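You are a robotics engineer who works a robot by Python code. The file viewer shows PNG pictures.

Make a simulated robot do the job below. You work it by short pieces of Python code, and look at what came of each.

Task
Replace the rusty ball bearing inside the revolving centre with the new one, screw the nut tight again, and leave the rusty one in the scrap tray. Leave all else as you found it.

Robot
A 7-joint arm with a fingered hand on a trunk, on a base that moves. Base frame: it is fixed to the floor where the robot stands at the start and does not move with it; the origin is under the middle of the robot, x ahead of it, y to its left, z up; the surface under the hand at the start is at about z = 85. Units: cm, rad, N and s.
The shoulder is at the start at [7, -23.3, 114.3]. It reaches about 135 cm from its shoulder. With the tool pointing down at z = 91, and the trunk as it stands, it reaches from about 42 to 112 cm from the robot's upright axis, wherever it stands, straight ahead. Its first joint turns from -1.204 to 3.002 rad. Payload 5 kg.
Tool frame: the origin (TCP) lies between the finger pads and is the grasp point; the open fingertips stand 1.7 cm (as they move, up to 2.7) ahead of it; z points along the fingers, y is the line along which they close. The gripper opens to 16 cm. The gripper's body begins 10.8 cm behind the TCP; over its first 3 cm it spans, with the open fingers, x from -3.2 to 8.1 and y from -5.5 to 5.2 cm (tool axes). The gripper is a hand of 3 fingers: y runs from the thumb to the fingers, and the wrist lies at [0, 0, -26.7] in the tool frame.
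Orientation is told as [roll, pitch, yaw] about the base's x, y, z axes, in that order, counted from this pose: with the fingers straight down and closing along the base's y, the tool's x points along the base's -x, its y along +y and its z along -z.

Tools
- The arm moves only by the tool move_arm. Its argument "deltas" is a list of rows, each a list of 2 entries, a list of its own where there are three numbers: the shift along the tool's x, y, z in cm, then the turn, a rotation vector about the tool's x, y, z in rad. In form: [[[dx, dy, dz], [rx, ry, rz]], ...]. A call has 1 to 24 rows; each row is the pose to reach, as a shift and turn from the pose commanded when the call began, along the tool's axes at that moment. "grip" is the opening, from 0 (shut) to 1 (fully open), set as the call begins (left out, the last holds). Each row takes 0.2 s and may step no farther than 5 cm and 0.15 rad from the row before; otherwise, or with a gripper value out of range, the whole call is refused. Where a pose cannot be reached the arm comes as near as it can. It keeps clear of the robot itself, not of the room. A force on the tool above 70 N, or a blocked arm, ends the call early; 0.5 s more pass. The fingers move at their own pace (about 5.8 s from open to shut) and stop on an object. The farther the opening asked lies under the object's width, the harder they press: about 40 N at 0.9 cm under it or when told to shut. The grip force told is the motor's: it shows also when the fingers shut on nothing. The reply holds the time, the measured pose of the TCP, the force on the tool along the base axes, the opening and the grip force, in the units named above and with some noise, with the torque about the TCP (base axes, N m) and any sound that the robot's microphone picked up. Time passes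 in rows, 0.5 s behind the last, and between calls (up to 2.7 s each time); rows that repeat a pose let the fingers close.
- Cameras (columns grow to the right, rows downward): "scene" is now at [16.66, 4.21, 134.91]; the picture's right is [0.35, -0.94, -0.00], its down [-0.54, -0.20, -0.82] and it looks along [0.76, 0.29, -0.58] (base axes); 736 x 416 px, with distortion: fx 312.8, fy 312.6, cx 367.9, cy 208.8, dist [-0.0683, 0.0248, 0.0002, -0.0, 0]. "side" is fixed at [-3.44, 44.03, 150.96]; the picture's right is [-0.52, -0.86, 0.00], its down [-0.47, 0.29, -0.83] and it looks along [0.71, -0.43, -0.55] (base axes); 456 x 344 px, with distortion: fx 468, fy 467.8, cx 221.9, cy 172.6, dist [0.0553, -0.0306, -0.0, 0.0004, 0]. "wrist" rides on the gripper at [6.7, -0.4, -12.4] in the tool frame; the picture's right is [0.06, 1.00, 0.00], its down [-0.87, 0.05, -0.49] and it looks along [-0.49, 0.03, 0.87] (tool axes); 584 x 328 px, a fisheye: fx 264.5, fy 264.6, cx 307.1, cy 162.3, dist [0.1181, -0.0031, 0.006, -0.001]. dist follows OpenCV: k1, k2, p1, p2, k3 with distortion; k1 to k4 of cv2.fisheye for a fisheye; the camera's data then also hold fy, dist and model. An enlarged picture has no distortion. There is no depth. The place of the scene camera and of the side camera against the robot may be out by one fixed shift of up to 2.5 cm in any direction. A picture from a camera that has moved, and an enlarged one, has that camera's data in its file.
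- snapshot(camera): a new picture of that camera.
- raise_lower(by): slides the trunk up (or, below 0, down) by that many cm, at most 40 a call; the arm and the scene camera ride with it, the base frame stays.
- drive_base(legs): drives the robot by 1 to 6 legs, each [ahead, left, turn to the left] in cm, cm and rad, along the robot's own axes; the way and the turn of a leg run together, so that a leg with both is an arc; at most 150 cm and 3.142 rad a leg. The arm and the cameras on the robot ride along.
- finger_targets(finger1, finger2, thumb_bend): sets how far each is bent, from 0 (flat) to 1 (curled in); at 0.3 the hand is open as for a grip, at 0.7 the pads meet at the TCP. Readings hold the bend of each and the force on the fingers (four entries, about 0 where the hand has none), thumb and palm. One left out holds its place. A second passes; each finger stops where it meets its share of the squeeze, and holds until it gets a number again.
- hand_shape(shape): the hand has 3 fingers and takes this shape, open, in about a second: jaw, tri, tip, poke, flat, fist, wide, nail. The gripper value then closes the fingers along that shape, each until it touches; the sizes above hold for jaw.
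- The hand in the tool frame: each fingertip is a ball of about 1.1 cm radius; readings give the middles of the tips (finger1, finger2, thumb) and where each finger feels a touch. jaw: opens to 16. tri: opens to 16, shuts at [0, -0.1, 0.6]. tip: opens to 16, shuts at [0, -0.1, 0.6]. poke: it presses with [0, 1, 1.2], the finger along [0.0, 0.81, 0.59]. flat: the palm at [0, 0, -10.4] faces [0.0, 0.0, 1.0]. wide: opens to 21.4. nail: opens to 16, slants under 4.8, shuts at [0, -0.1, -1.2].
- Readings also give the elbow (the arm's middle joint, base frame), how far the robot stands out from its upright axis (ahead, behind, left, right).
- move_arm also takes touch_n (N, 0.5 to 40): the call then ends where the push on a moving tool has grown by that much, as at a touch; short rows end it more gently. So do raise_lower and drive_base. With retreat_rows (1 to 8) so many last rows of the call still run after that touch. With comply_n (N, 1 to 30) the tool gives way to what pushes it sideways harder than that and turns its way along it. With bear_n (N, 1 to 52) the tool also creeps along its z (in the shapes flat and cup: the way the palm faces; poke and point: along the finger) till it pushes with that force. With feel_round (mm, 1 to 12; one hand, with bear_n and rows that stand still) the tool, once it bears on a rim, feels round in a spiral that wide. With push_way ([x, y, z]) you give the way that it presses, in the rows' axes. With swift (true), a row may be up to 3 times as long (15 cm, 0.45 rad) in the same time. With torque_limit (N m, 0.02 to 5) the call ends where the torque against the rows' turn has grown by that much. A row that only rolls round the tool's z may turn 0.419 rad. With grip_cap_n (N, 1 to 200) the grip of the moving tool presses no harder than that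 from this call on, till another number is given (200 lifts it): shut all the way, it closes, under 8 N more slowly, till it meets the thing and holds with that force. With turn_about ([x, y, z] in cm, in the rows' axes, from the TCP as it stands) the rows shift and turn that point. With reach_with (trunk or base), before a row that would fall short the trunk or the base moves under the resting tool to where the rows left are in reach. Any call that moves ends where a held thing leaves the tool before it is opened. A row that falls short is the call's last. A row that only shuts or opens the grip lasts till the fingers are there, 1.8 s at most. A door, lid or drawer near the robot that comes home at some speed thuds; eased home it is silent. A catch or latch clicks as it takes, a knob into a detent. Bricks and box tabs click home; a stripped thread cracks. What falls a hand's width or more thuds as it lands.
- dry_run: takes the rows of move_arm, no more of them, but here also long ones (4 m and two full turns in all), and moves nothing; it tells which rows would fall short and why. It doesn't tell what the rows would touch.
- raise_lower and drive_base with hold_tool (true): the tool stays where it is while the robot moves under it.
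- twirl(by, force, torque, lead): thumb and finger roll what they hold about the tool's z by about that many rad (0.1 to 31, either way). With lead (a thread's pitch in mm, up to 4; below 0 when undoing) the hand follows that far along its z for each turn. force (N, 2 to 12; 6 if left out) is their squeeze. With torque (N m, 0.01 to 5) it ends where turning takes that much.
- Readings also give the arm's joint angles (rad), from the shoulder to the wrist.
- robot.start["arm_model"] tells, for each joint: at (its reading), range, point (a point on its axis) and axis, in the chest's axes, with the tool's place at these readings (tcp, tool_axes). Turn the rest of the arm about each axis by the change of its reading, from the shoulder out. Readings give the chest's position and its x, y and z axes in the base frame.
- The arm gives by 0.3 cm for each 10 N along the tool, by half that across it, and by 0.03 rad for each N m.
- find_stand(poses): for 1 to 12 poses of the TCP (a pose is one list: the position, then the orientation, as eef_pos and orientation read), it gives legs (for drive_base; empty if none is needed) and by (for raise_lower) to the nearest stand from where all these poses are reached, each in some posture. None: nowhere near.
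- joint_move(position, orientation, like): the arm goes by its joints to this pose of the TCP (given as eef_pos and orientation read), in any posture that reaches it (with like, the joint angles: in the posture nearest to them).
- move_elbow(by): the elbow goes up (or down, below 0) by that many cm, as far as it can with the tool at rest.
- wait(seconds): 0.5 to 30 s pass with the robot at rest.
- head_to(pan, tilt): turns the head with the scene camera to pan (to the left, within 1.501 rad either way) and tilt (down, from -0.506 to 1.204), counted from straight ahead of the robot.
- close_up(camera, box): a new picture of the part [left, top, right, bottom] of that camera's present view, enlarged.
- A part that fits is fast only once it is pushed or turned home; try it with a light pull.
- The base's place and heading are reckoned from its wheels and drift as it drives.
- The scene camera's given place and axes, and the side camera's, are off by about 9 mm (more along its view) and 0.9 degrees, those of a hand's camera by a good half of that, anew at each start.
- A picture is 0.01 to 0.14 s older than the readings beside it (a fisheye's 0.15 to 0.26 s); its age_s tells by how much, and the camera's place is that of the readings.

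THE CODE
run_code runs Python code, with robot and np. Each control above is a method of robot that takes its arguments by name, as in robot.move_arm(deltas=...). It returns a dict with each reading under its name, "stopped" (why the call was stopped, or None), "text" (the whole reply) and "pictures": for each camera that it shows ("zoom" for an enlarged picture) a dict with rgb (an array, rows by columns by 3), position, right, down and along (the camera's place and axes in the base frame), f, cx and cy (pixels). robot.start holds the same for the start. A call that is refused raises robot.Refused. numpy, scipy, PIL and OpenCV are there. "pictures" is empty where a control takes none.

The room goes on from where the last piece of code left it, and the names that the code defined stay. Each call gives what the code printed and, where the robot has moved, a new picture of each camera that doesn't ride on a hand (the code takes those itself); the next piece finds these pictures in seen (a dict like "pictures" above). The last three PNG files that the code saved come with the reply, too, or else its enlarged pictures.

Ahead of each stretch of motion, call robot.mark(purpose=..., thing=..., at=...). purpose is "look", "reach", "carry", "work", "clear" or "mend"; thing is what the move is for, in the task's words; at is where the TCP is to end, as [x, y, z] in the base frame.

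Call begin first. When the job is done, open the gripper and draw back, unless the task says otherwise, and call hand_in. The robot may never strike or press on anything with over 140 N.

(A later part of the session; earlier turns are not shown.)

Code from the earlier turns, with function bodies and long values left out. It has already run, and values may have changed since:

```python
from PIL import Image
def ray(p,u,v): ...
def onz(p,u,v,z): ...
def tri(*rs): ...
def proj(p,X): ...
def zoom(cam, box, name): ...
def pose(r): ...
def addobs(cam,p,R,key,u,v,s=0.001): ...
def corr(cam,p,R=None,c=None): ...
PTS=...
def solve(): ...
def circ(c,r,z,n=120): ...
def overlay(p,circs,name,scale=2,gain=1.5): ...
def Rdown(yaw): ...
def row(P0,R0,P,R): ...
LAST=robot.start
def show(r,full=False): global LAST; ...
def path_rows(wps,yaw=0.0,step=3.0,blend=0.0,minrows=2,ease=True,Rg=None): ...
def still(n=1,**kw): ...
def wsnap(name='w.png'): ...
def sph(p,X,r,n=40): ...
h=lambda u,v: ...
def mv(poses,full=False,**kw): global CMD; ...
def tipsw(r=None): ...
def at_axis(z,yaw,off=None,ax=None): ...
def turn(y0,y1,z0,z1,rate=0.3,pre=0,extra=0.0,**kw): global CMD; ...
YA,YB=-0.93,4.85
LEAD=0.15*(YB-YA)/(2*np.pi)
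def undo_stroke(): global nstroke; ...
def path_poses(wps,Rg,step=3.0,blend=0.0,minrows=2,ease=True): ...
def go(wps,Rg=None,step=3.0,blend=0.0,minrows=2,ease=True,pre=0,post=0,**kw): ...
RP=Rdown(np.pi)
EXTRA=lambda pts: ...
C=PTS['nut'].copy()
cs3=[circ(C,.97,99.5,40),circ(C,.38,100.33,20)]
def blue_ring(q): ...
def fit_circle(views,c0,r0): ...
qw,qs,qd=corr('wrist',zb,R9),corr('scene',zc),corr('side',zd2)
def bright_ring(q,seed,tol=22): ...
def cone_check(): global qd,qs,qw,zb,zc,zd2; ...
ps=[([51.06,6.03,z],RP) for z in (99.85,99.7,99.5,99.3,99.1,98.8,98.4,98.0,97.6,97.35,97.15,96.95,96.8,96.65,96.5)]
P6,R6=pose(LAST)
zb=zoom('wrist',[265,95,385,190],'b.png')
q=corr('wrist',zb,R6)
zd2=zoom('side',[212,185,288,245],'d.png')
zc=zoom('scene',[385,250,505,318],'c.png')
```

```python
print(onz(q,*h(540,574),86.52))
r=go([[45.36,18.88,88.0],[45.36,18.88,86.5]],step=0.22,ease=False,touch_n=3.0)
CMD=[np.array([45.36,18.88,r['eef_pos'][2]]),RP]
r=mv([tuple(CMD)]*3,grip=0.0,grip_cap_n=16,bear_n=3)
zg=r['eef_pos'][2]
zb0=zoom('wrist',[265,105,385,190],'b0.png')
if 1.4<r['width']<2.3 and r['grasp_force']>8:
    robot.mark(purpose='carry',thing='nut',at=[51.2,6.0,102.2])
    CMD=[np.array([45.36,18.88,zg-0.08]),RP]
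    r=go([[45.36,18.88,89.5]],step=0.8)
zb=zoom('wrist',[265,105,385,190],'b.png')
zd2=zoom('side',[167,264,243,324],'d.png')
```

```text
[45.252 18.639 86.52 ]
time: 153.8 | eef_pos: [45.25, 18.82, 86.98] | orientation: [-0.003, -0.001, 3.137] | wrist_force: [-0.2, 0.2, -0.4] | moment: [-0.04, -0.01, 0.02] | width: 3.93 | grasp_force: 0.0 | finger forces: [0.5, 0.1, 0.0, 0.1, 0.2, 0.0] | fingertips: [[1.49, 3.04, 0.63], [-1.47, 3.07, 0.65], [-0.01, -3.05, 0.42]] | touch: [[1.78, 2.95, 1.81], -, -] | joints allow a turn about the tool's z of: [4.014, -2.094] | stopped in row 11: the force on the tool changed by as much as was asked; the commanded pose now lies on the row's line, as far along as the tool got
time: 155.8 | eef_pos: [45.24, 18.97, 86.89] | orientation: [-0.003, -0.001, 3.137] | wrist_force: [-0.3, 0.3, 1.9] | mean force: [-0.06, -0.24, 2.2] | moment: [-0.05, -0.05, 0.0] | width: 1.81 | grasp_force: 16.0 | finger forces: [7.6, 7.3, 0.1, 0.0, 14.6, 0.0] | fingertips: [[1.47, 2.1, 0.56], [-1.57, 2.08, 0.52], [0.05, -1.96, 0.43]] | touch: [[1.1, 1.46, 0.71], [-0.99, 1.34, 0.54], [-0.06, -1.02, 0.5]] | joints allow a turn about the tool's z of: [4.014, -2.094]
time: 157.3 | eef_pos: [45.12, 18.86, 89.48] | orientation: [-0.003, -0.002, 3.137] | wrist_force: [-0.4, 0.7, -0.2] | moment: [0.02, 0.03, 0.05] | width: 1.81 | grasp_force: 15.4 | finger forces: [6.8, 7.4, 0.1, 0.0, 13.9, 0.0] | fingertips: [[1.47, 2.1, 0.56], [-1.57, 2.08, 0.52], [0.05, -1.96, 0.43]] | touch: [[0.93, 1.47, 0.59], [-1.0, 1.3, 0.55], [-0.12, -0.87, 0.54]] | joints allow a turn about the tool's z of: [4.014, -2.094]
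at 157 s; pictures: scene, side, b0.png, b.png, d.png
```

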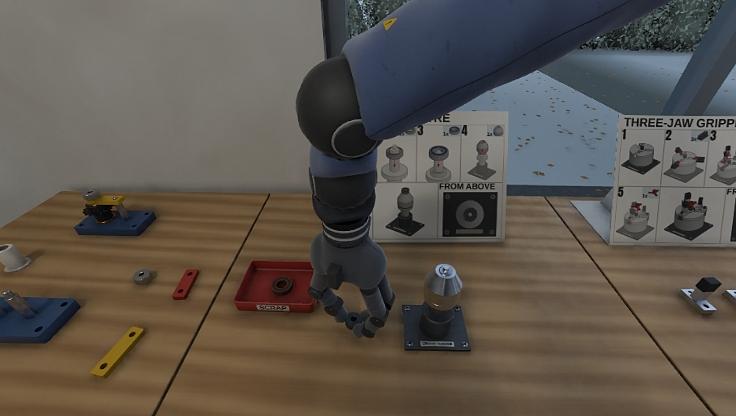

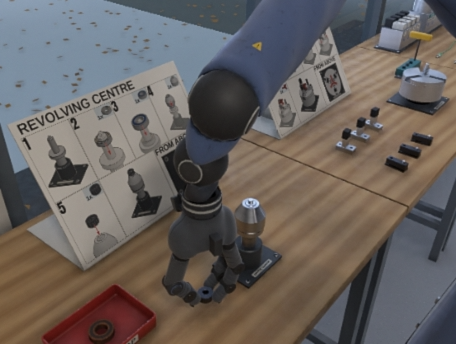

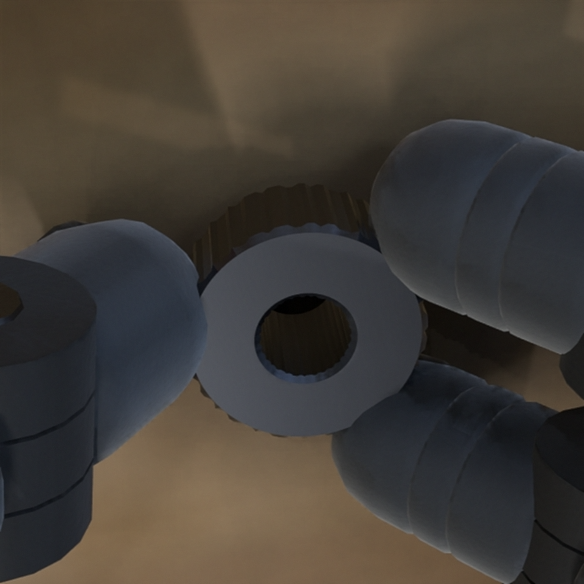

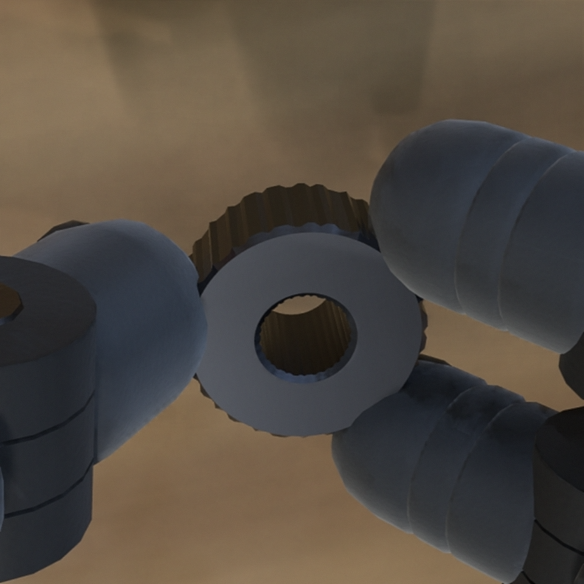

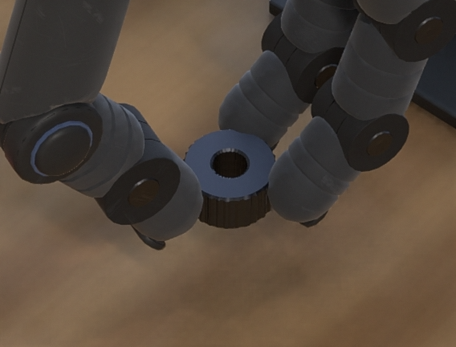

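```python
r=go([[45.36,18.88,104.6],[51.3,6.15,104.6],[51.3,6.15,102.8]],step=2.0,blend=[4,1.2])
def nut_check():
    global zb,zd2,zc,qs,qd,qw
    P9,R9=pose(LAST)
    zb=zoom('wrist',[265,90,385,190],'b0.png');zd2=zoom('side',[212,170,288,230],'d0.png');zc=zoom('scene',[392,240,502,302],'c0.png')
    qw,qs,qd=corr('wrist',zb,R9),corr('scene',zc),corr('side',zd2)
    ztop=P9[2]-0.33
    cs4=[circ(C,1.33,ztop,50),circ(C,.58,ztop,30),circ(C,1.5,99.6,50),circ(C,2.85,97.25,70),np.array([PTS[k] for k in('s1','s2','s3','s4')])]
    overlay(qw,cs4,'b.png');overlay(qd,cs4,'d.png');overlay(qs,cs4,'c.png')
nut_check()
```

```text
time: 161.5 | eef_pos: [51.24, 6.24, 102.82] | orientation: [0.002, 0.0, 3.138] | wrist_force: [-0.2, 0.3, -0.2] | moment: [0.0, 0.02, 0.0] | width: 1.81 | grasp_force: 16.7 | finger forces: [6.8, 7.3, 0.0, 0.0, 13.9, 0.0] | fingertips: [[1.47, 2.1, 0.56], [-1.57, 2.08, 0.52], [0.05, -1.96, 0.43]] | touch: [[0.93, 1.53, 0.59], [-0.97, 1.26, 0.62], [-0.05, -0.89, 0.53]] | joints allow a turn about the tool's z of: [4.189, -1.745]
at 161 s; pictures: scene, side, b.png, d.png, c.png
```

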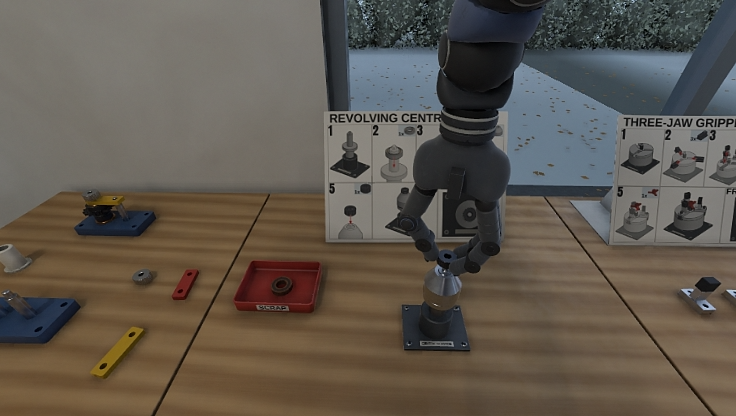

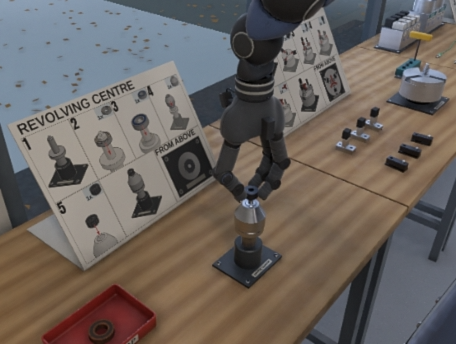

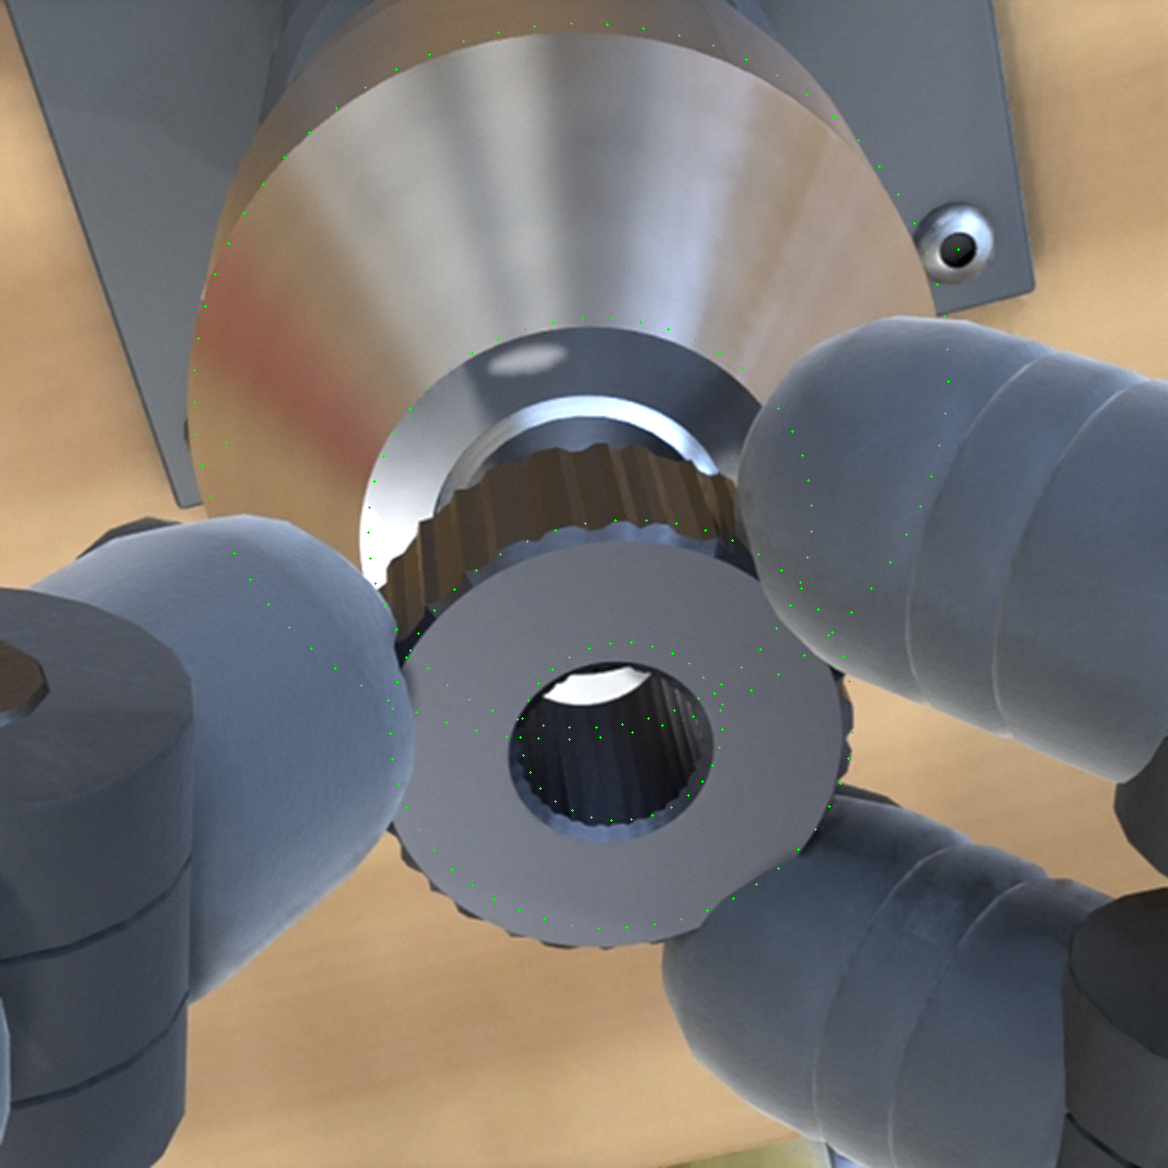

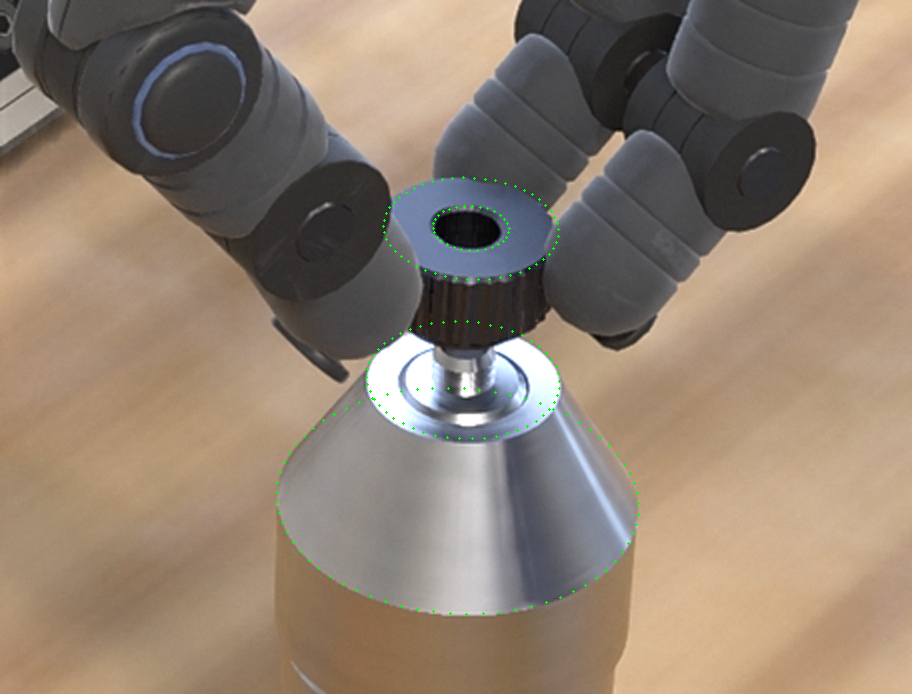

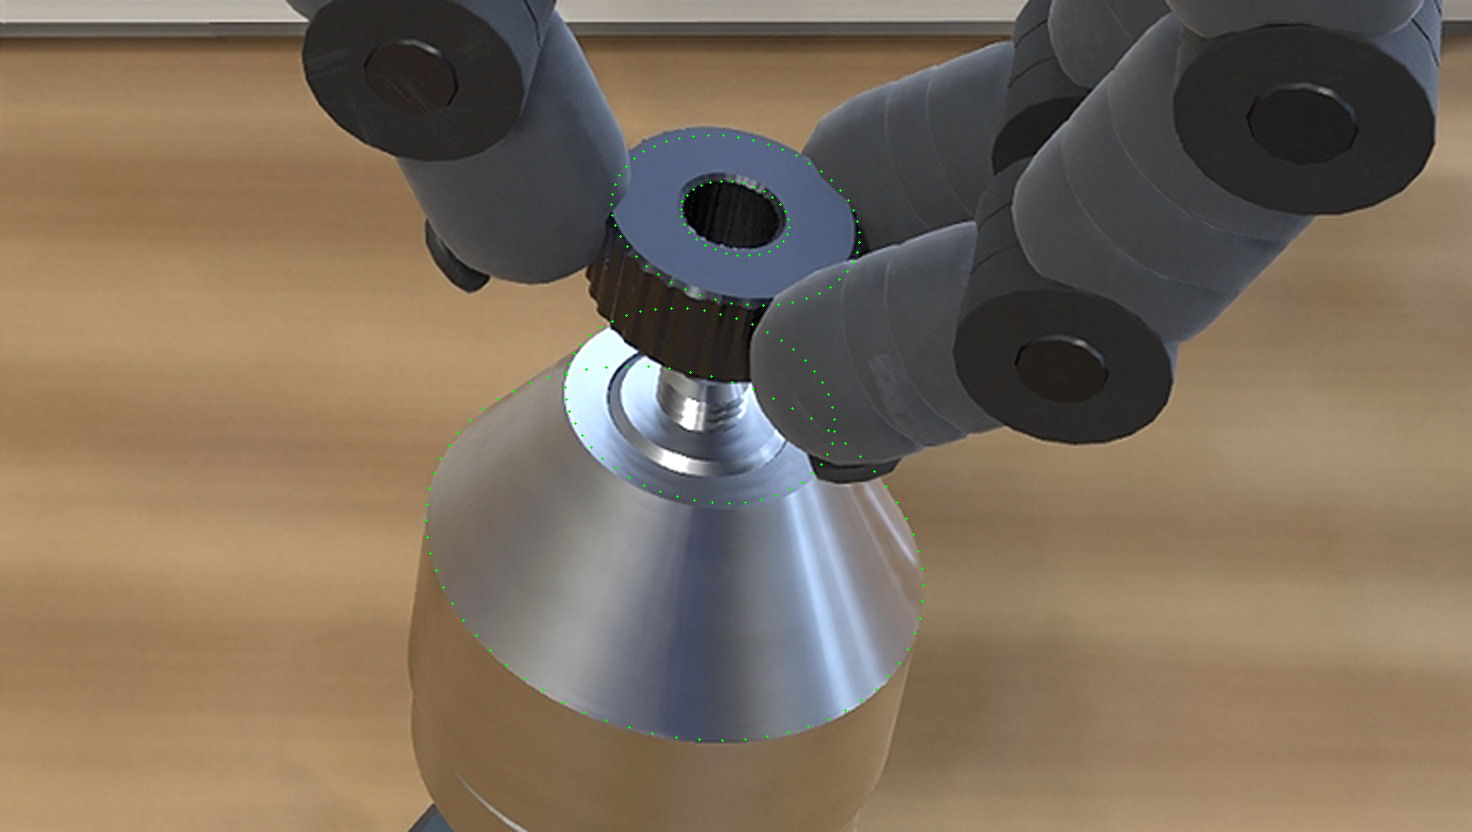

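```python
r=go([[51.31,6.12,101.8]],step=0.1,ease=False,touch_n=3.5)
nut_check()
```

```text
time: 163.9 | eef_pos: [51.29, 6.07, 101.97] | orientation: [0.003, 0.0, 3.138] | wrist_force: [-2.2, -1.5, 0.7] | moment: [-0.05, 0.04, -0.01] | width: 1.85 | grasp_force: 16.8 | finger forces: [7.0, 9.5, 0.0, 0.1, 14.1, 0.0] | fingertips: [[1.47, 2.1, 0.56], [-1.46, 1.83, 0.6], [0.09, -1.84, 0.45]] | touch: [[0.92, 1.48, 0.63], [-1.1, 1.36, 0.56], [-0.13, -0.96, 0.48]] | joints allow a turn about the tool's z of: [4.189, -1.745] | stopped in row 10: the force on the tool changed by as much as was asked; the commanded pose now lies on the row's line, as far along as the tool got
at 164 s; pictures: scene, side, b.png, d.png, c.png
```

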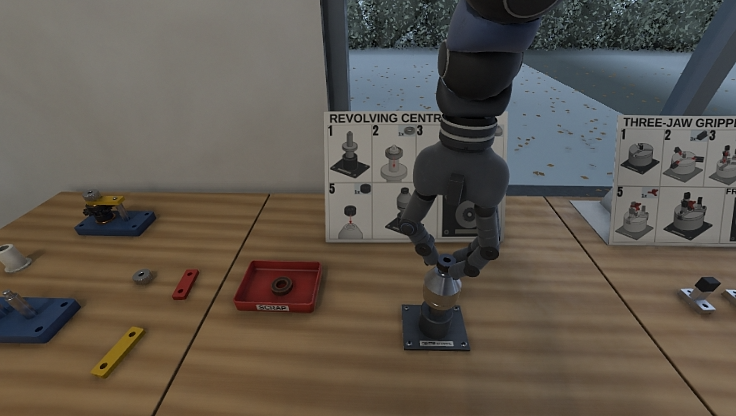

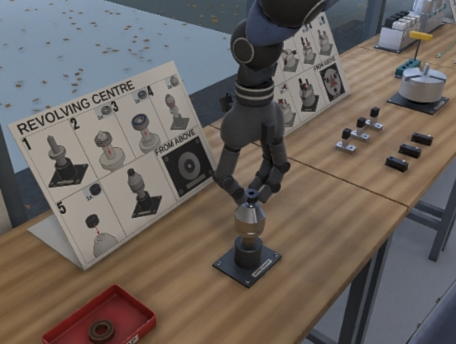

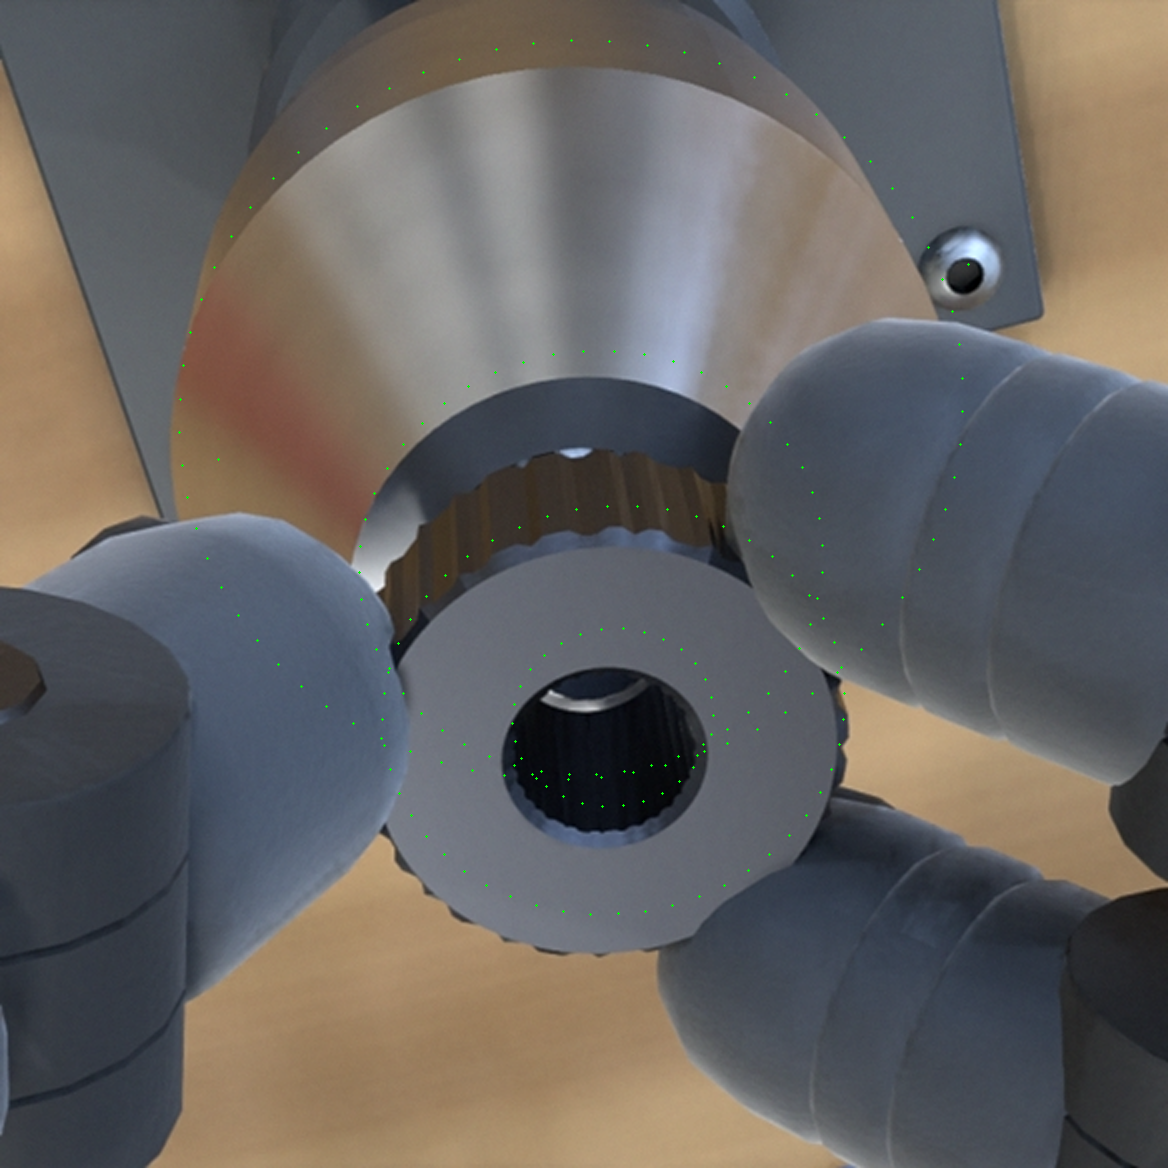

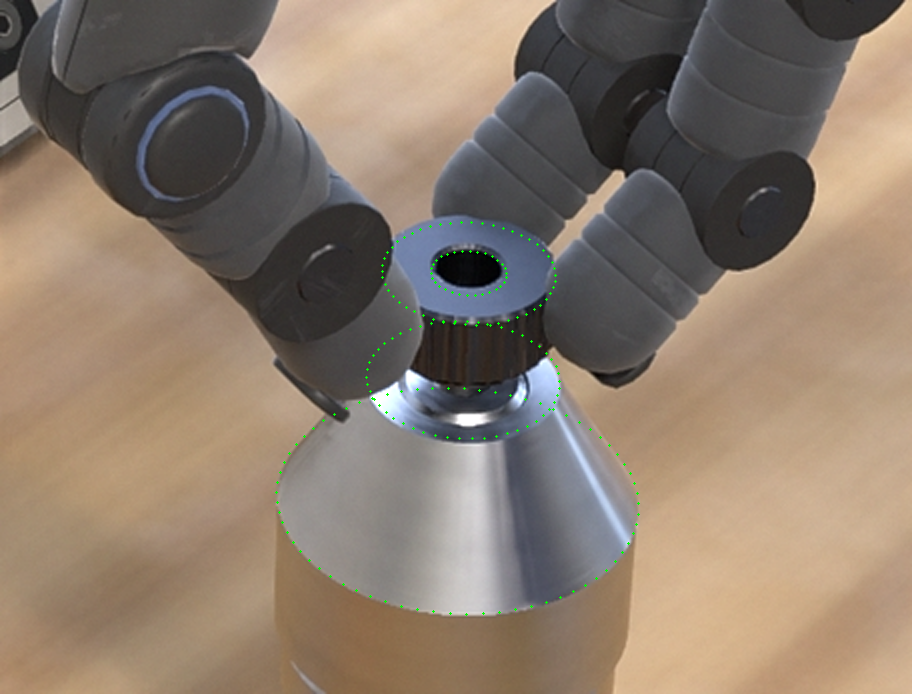

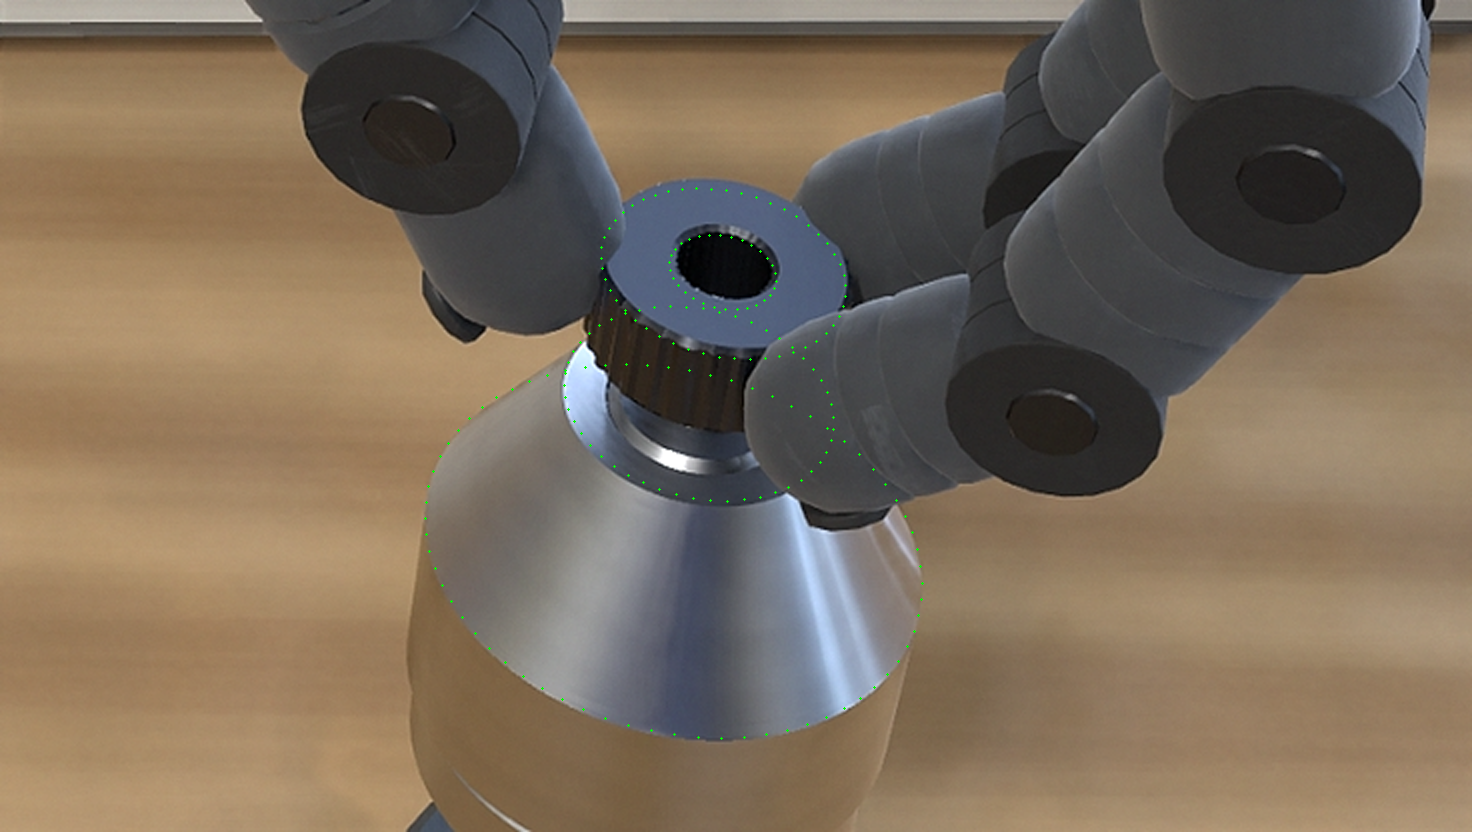

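```python
robot.mark(purpose='work',thing='nut',at=[51.2,5.8,101.2])
CMD=[np.array([51.31,6.12,101.97]),RP]
AX=np.array([51.27,5.78]);NOFF=np.array([0,0.32,0])
r=turn(np.pi,YA,101.87,101.77,rate=0.3,torque_limit=0.25)
zb=zoom('wrist',[265,105,385,190],'b.png')
zd2=zoom('side',[212,170,288,230],'d.png')
```

```text
time: 167.1 | eef_pos: [51.04, 5.62, 101.76] | orientation: [0.004, 0.001, -0.932] | wrist_force: [1.4, -3.4, 2.5] | moment: [-0.01, 0.0, 0.02] | width: 1.75 | grasp_force: 16.0 | finger forces: [7.2, 8.9, 0.0, 0.0, 14.7, 0.1] | fingertips: [[1.47, 1.96, 0.61], [-1.48, 1.97, 0.59], [-0.08, -1.99, 0.44]] | touch: [[0.87, 1.28, 0.65], [-1.19, 1.09, 0.51], [-0.13, -1.11, 0.47]] | joints allow a turn about the tool's z of: [0.0, -5.934]
at 167 s; pictures: scene, side, b.png, d.png
```

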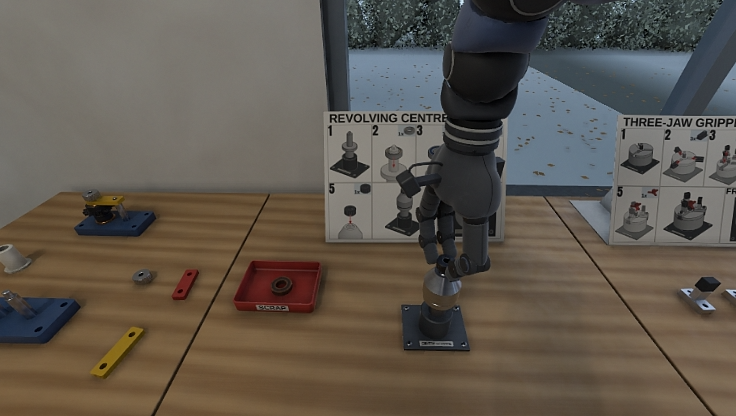

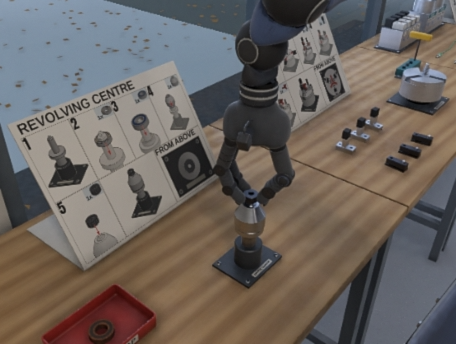

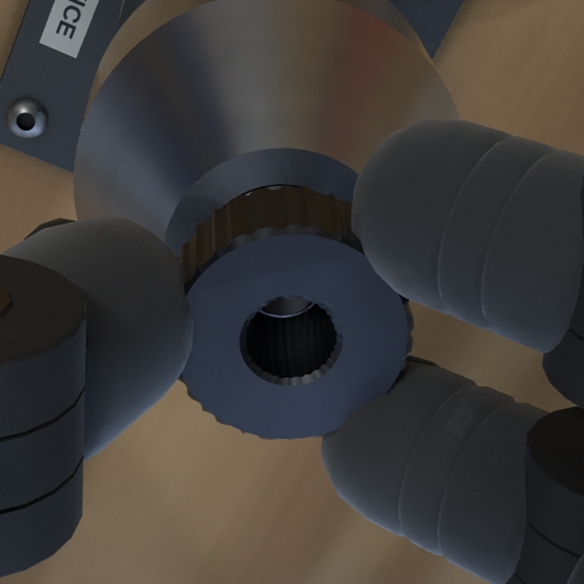

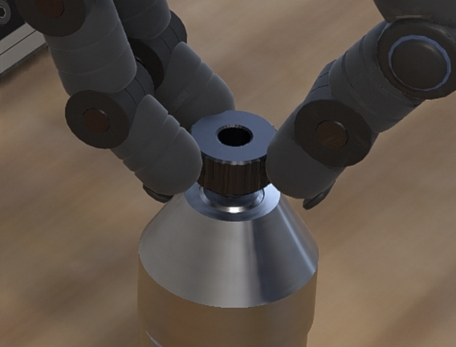

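```python
AX=np.array([51.25,5.75]);NOFF=np.array([0,0.2,0])
znut=101.70
for i in range(3):
    turn(YA,YB,CMD[0][2],znut,rate=0.4,pre=1,grip=0.21)
    r=turn(YB,YA,znut,znut-LEAD-0.03,rate=0.4,pre=2,grip=0.0,grip_cap_n=20,torque_limit=0.25)
    if r['stopped']: break
    znut-=LEAD
print(i,znut)
zb=zoom('wrist',[265,105,385,190],'b.png')
zd2=zoom('side',[212,170,288,230],'d.png')
```

```text
time: 172.6 | eef_pos: [51.01, 5.79, 101.71] | orientation: [0.0, 0.001, -1.432] | wrist_force: [0.2, 0.4, -0.3] | moment: [-0.05, 0.03, 0.0] | width: 3.38 | grasp_force: 0.1 | finger forces: [0.0, 0.0, 0.0, 0.0, 0.0, 0.1] | fingertips: [[1.51, 2.67, 0.62], [-1.48, 2.74, 0.63], [0.05, -2.9, 0.53]] | joints allow a turn about the tool's z of: [5.934, -0.175]
time: 177.7 | eef_pos: [50.92, 5.74, 101.54] | orientation: [0.001, -0.001, -0.937] | wrist_force: [-2.9, -0.9, 0.1] | moment: [-0.02, 0.05, 0.01] | width: 1.83 | grasp_force: 20.1 | finger forces: [8.6, 9.2, 0.0, 0.0, 19.7, 0.0] | fingertips: [[1.48, 1.69, 0.52], [-1.47, 1.89, 0.48], [0.04, -1.97, 0.39]] | touch: [[0.94, 1.16, 0.47], [-1.08, 1.25, 0.45], [-0.08, -1.08, 0.42]] | joints allow a turn about the tool's z of: [0.0, -5.934]
time: 182.4 | eef_pos: [50.86, 5.83, 101.67] | orientation: [-0.002, -0.003, -1.433] | wrist_force: [0.1, -0.2, 0.3] | moment: [0.0, -0.02, 0.05] | width: 3.3 | grasp_force: 0.1 | finger forces: [0.0, 0.0, 0.0, 0.1, 0.0, 0.0] | fingertips: [[1.47, 2.7, 0.61], [-1.51, 2.76, 0.54], [0.0, -2.88, 0.56]] | joints allow a turn about the tool's z of: [5.934, -0.175]
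time: 187.3 | eef_pos: [51.0, 5.67, 101.31] | orientation: [-0.001, 0.001, -0.937] | wrist_force: [-2.1, -1.7, -0.2] | moment: [-0.05, 0.04, 0.03] | width: 1.82 | grasp_force: 20.0 | finger forces: [7.7, 10.0, 0.0, 0.0, 18.8, 0.1] | fingertips: [[1.5, 1.75, 0.47], [-1.43, 1.85, 0.63], [0.03, -1.97, 0.46]] | touch: [[0.94, 1.21, 0.52], [-1.06, 1.24, 0.65], [-0.1, -1.06, 0.41]] | joints allow a turn about the tool's z of: [0.0, -5.934]
time: 192.2 | eef_pos: [50.98, 5.69, 101.33] | orientation: [-0.004, -0.002, -1.435] | wrist_force: [0.0, -0.1, -0.7] | moment: [0.0, 0.05, 0.0] | width: 3.33 | grasp_force: 0.1 | finger forces: [0.1, 0.1, 0.1, 0.0, 0.1, 0.0] | fingertips: [[1.53, 2.66, 0.73], [-1.44, 2.73, 0.6], [-0.02, -2.83, 0.46]] | joints allow a turn about the tool's z of: [5.934, -0.175]
time: 197.2 | eef_pos: [50.87, 5.62, 101.24] | orientation: [0.0, 0.003, -0.93] | wrist_force: [-3.1, 0.0, -0.1] | moment: [0.03, -0.02, 0.02] | width: 1.61 | grasp_force: 15.0 | finger forces: [8.9, 8.6, 0.0, 0.0, 17.4, 0.0] | fingertips: [[1.48, 1.71, 0.81], [-1.5, 1.9, 0.55], [-0.01, -1.99, 0.36]] | touch: [[0.97, 1.14, 0.66], [-0.98, 1.26, 0.58], [-0.09, -1.1, 0.42]] | joints allow a turn about the tool's z of: [0.0, -5.934]
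2 101.286037993018
at 197 s; pictures: scene, side, b.png, d.png
```

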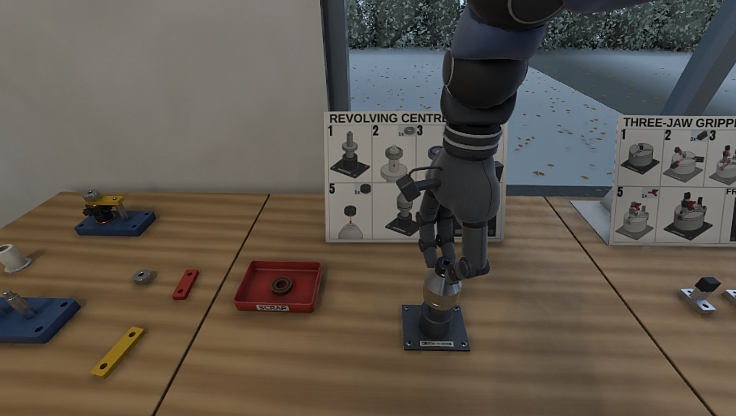

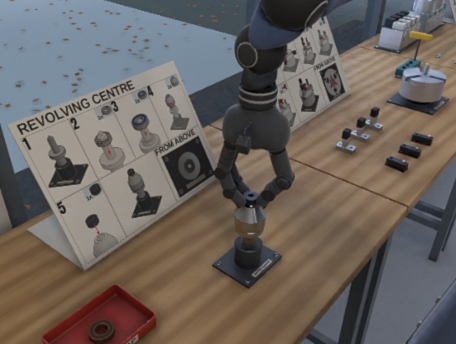

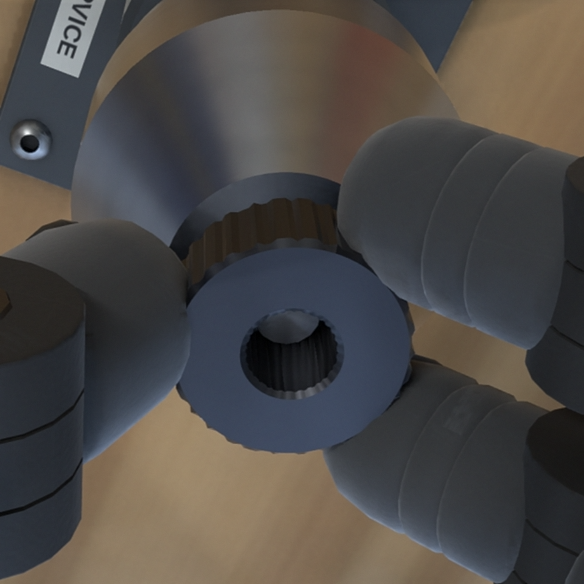

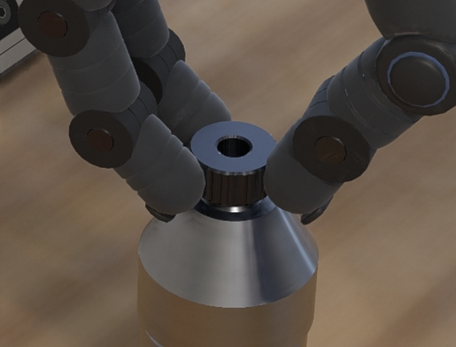

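```python
AX=np.array([51.29,5.75])
turn(YA,YB,CMD[0][2],101.3,rate=0.4,pre=1,grip=0.21)
r=turn(YB,-0.4,101.3,101.18,rate=0.24,pre=2,grip=0.0,grip_cap_n=40,torque_limit=0.15)
zb=zoom('wrist',[265,105,385,190],'b.png')
zd2=zoom('side',[212,170,288,230],'d.png')
```

```text
time: 201.8 | eef_pos: [51.1, 5.84, 101.33] | orientation: [-0.005, 0.0, -1.434] | wrist_force: [-0.1, 0.9, 0.3] | moment: [-0.01, 0.05, -0.02] | width: 3.33 | grasp_force: 0.1 | finger forces: [0.0, 0.1, 0.1, 0.0, 0.0, 0.0] | fingertips: [[1.52, 2.79, 0.74], [-1.46, 2.67, 0.63], [0.01, -2.92, 0.48]] | joints allow a turn about the tool's z of: [5.934, -0.175]
time: 207.8 | eef_pos: [51.4, 5.55, 101.2] | orientation: [0.01, 0.015, 1.479] | wrist_force: [1.4, 2.9, 0.1] | moment: [0.0, 0.15, -0.12] | width: 1.66 | grasp_force: 40.2 | finger forces: [21.7, 27.5, 0.0, 0.0, 38.3, 0.0] | fingertips: [[1.53, 1.48, 0.62], [-1.58, 1.88, 0.63], [0.03, -1.97, 0.4]] | touch: [[0.93, 1.05, 0.91], [-1.16, 1.16, 0.71], [-0.11, -1.16, 0.39]] | joints allow a turn about the tool's z of: [2.443, -3.491] | stopped in row 18: the torque grew by the amount asked; the commanded pose is now the measured one
at 208 s; pictures: scene, side, b.png, d.png
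```

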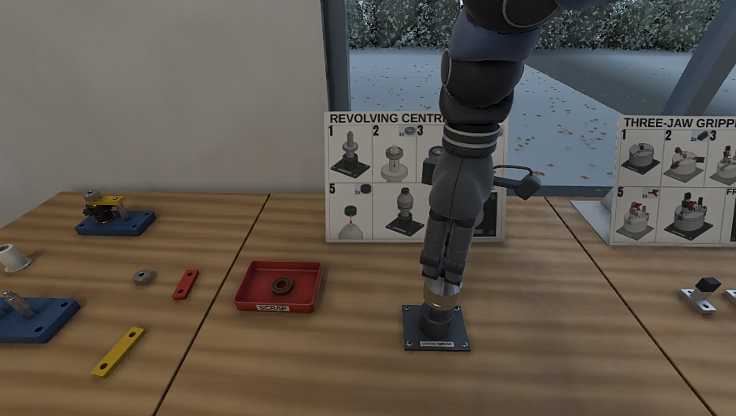

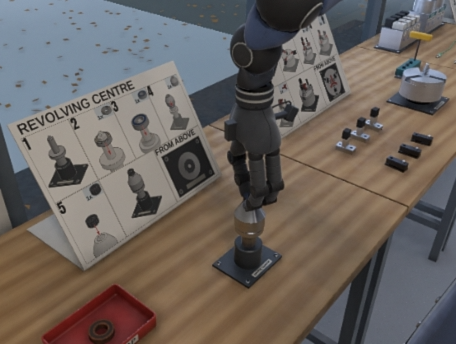

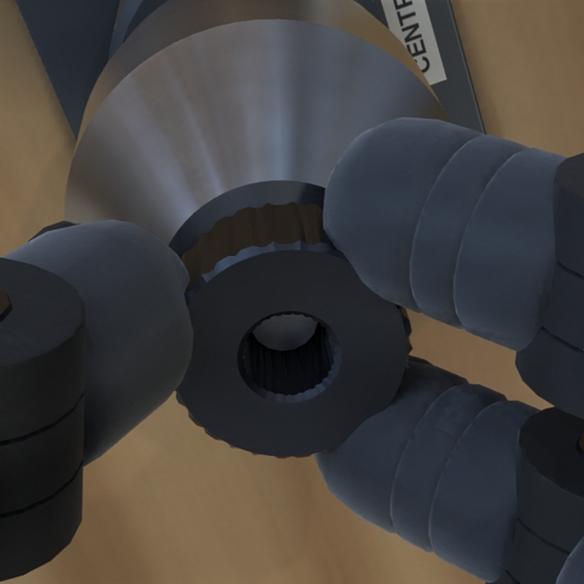

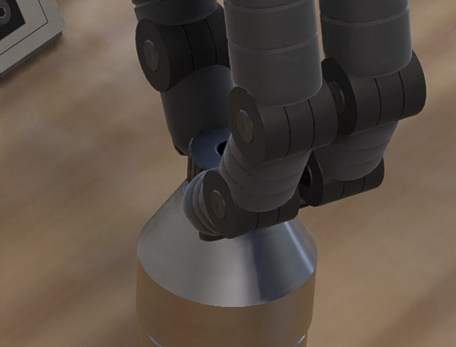

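```python
yaw=1.479
def roll(d,n=2,**kw):
    rows=[[[0,0,0],[0,0,d*(k+1)/n]] for k in range(n)]
    return show(robot.move_arm(deltas=rows,turn_about=[0,0.2,0],**kw))
ms=[]
for d in (0.16,0.08,0.08,0.08,0.08):
    r=roll(d,torque_limit=0.7);ms.append(r['moment'][2])
    if r['stopped'] or ms[-1]>0.42: break
print(ms)
zb=zoom('wrist',[265,105,385,190],'b.png')
```

```text
time: 208.6 | eef_pos: [51.42, 5.48, 101.05] | orientation: [0.007, 0.019, 1.331] | wrist_force: [1.3, 3.0, 0.0] | moment: [-0.05, 0.13, 0.21] | width: 1.66 | grasp_force: 40.0 | finger forces: [25.2, 25.8, 0.0, 0.0, 35.6, 0.0] | fingertips: [[1.53, 1.48, 0.62], [-1.58, 1.88, 0.63], [0.01, -1.93, 0.42]] | touch: [[0.89, 1.03, 0.82], [-1.12, 1.28, 0.62], [-0.06, -1.03, 0.4]] | joints allow a turn about the tool's z of: [2.269, -3.665]
time: 209.3 | eef_pos: [51.37, 5.43, 101.05] | orientation: [0.002, 0.015, 1.256] | wrist_force: [1.7, -0.9, -0.5] | moment: [-0.16, 0.16, 0.24] | width: 1.65 | grasp_force: 40.1 | finger forces: [29.3, 25.4, 0.0, 0.0, 37.5, 0.1] | fingertips: [[1.47, 1.43, 0.48], [-1.58, 1.88, 0.63], [0.01, -1.93, 0.42]] | touch: [[0.89, 1.12, 1.08], [-1.17, 1.19, 0.64], [-0.01, -1.03, 0.4]] | joints allow a turn about the tool's z of: [2.269, -3.665]
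time: 210.0 | eef_pos: [51.4, 5.41, 101.01] | orientation: [0.0, 0.018, 1.18] | wrist_force: [-0.5, -3.3, 0.0] | moment: [-0.15, 0.25, 0.33] | width: 1.65 | grasp_force: 40.0 | finger forces: [32.6, 26.6, 0.0, 0.0, 37.6, 0.0] | fingertips: [[1.47, 1.43, 0.48], [-1.49, 1.95, 0.61], [0.01, -1.93, 0.42]] | touch: [[0.89, 1.07, 1.1], [-1.16, 1.3, 0.58], [0.04, -1.12, 0.45]] | joints allow a turn about the tool's z of: [2.269, -3.84]
time: 210.7 | eef_pos: [51.39, 5.36, 101.01] | orientation: [0.0, 0.022, 1.102] | wrist_force: [-3.7, -0.8, 0.3] | moment: [-0.13, 0.23, 0.39] | width: 1.65 | grasp_force: 39.8 | finger forces: [32.3, 28.2, 0.0, 0.0, 36.2, 0.1] | fingertips: [[1.47, 1.43, 0.48], [-1.49, 1.95, 0.61], [0.01, -1.93, 0.42]] | touch: [[0.91, 1.0, 1.16], [-1.18, 1.32, 0.61], [0.03, -1.08, 0.38]] | joints allow a turn about the tool's z of: [2.094, -3.84]
time: 211.3 | eef_pos: [51.34, 5.5, 101.22] | orientation: [0.0, 0.02, 1.018] | wrist_force: [-2.6, -1.0, 1.2] | moment: [-0.13, 0.25, 0.41] | width: 1.65 | grasp_force: 40.1 | finger forces: [35.1, 27.6, 0.0, 0.0, 36.5, 0.0] | fingertips: [[1.45, 1.32, 0.53], [-1.49, 1.95, 0.61], [0.01, -1.93, 0.42]] | touch: [[0.87, 0.98, 1.13], [-1.18, 1.34, 0.57], [-0.01, -1.11, 0.44]] | joints allow a turn about the tool's z of: [2.094, -4.014]
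[0.21, 0.24, 0.33, 0.39, 0.41]
at 211 s; pictures: scene, side, b.png
```

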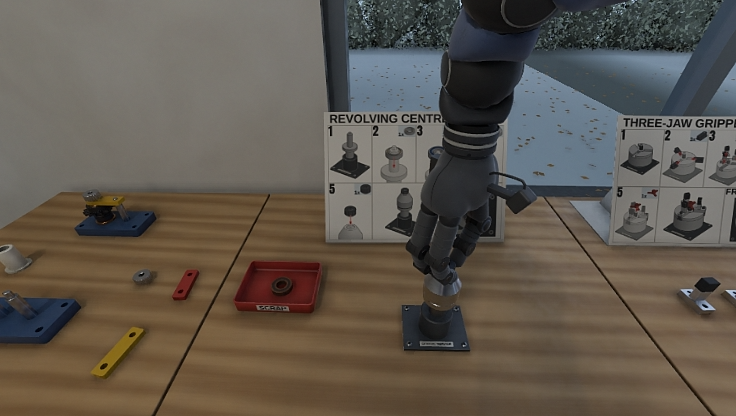

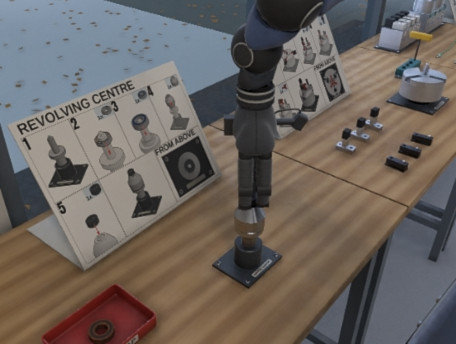

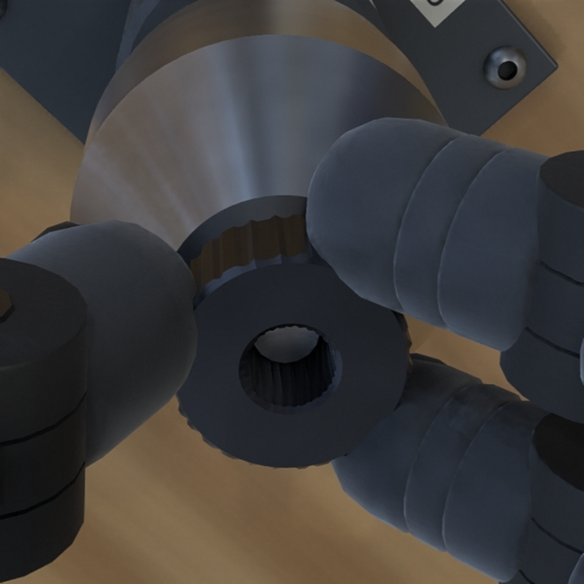

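```python
for d in (0.1,0.1):
    r=roll(d,torque_limit=0.25);ms.append(r['moment'][2])
    if r['stopped'] or ms[-1]>0.48: break
print(ms)
zb=zoom('wrist',[265,105,385,190],'b.png')
```

```text
time: 212.1 | eef_pos: [51.3, 5.49, 101.23] | orientation: [0.002, 0.02, 0.917] | wrist_force: [-0.8, -1.7, 0.8] | moment: [-0.1, 0.27, 0.44] | width: 1.64 | grasp_force: 39.9 | finger forces: [39.8, 26.9, 0.0, 0.0, 37.6, 0.1] | fingertips: [[1.45, 1.32, 0.53], [-1.49, 1.95, 0.61], [0.01, -1.93, 0.42]] | touch: [[0.91, 0.97, 1.17], [-1.25, 1.31, 0.64], [-0.03, -1.06, 0.48]] | joints allow a turn about the tool's z of: [1.92, -4.014]
time: 212.8 | eef_pos: [51.18, 5.28, 101.17] | orientation: [0.002, 0.013, 0.816] | wrist_force: [-6.5, -6.1, 0.1] | moment: [-0.07, 0.18, 0.31] | width: 1.67 | grasp_force: 39.9 | finger forces: [31.0, 27.0, 0.1, 0.0, 35.0, 0.0] | fingertips: [[1.48, 1.15, 0.52], [-1.53, 2.0, 0.58], [0.01, -1.93, 0.42]] | touch: [[0.87, 0.98, 1.19], [-1.21, 1.37, 0.57], [-0.27, -1.1, 0.4]] | joints allow a turn about the tool's z of: [1.92, -4.189]
[0.21, 0.24, 0.33, 0.39, 0.41, 0.44, 0.31]
at 213 s; pictures: scene, side, b.png
```

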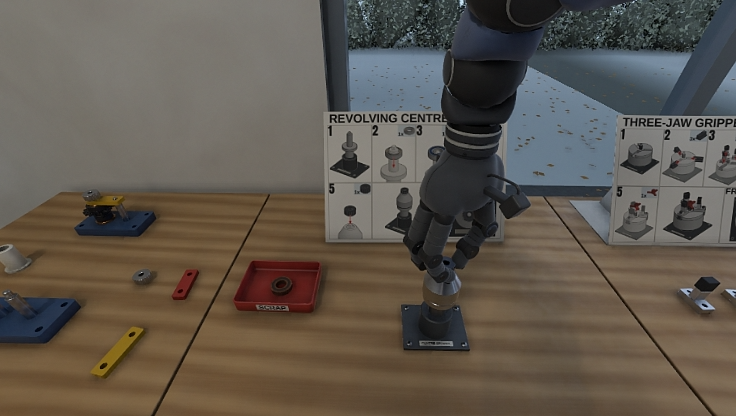

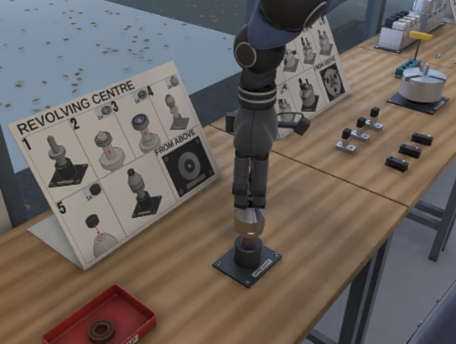

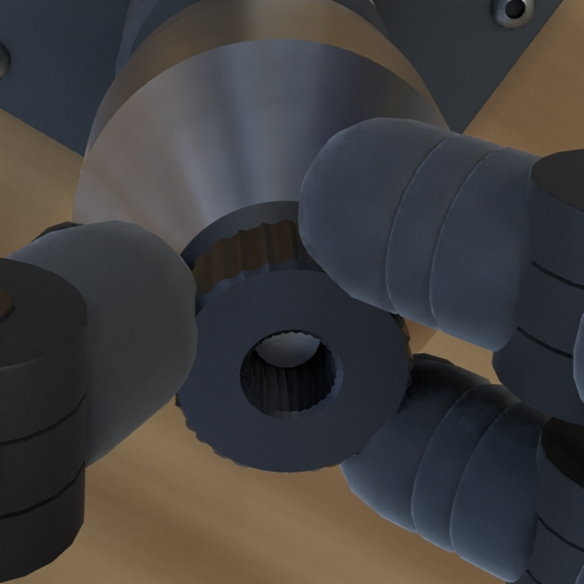

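```python
CMD=[np.array([51.3,5.45,101.17]),pose(LAST)[1]]
AX=np.array([51.22,5.76])
p,R_=at_axis(101.42,0.3)
r=go([p],R_,pre=1,grip=0.21)
r=mv([tuple(CMD)]*3,grip=0.0,grip_cap_n=200)
KN=[]
def knurl():
    P_,R_=pose(LAST)
    a=robot.close_up(camera='wrist',box=[280,115,370,180])['pictures']['zoom']
    b=robot.close_up(camera='side',box=[231,186,269,216])['pictures']['zoom']
    KN.append((corr('wrist',a,R_),b,LAST['orientation'][2],LAST['moment'][2]))
knurl()
Image.fromarray(KN[0][0]['rgb']).save('b.png');Image.fromarray(np.clip(KN[0][1]['rgb']*2.,0,255).astype(np.uint8)).save('d.png')
zc=zoom('scene',[410,245,480,285],'c.png')
```

```text
time: 216.0 | eef_pos: [51.41, 5.41, 101.43] | orientation: [-0.004, -0.003, 0.29] | wrist_force: [0.3, 0.0, -0.3] | moment: [0.01, 0.0, 0.0] | width: 3.4 | grasp_force: 0.1 | finger forces: [0.0, 0.0, 0.1, 0.0, 0.0, 0.1] | fingertips: [[1.57, 2.83, 0.63], [-1.43, 2.73, 0.59], [-0.03, -2.85, 0.44]] | joints allow a turn about the tool's z of: [1.396, -4.712]
time: 218.1 | eef_pos: [51.42, 5.64, 101.34] | orientation: [-0.002, 0.0, 0.292] | wrist_force: [2.4, -0.3, 0.2] | mean force: [0.7, -0.11, 0.14] | moment: [0.02, -0.03, 0.01] | width: 1.82 | grasp_force: 28.0 | finger forces: [13.0, 11.1, 0.1, 0.1, 23.5, 0.1] | fingertips: [[1.47, 1.81, 0.65], [-1.48, 1.55, 0.38], [-0.01, -2.02, 0.41]] | touch: [[1.19, 1.22, 0.58], [-1.01, 1.07, 0.46], [0.09, -1.24, 0.38]] | joints allow a turn about the tool's z of: [1.396, -4.712]
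at 218 s; pictures: scene, side, b.png, d.png, c.png
```

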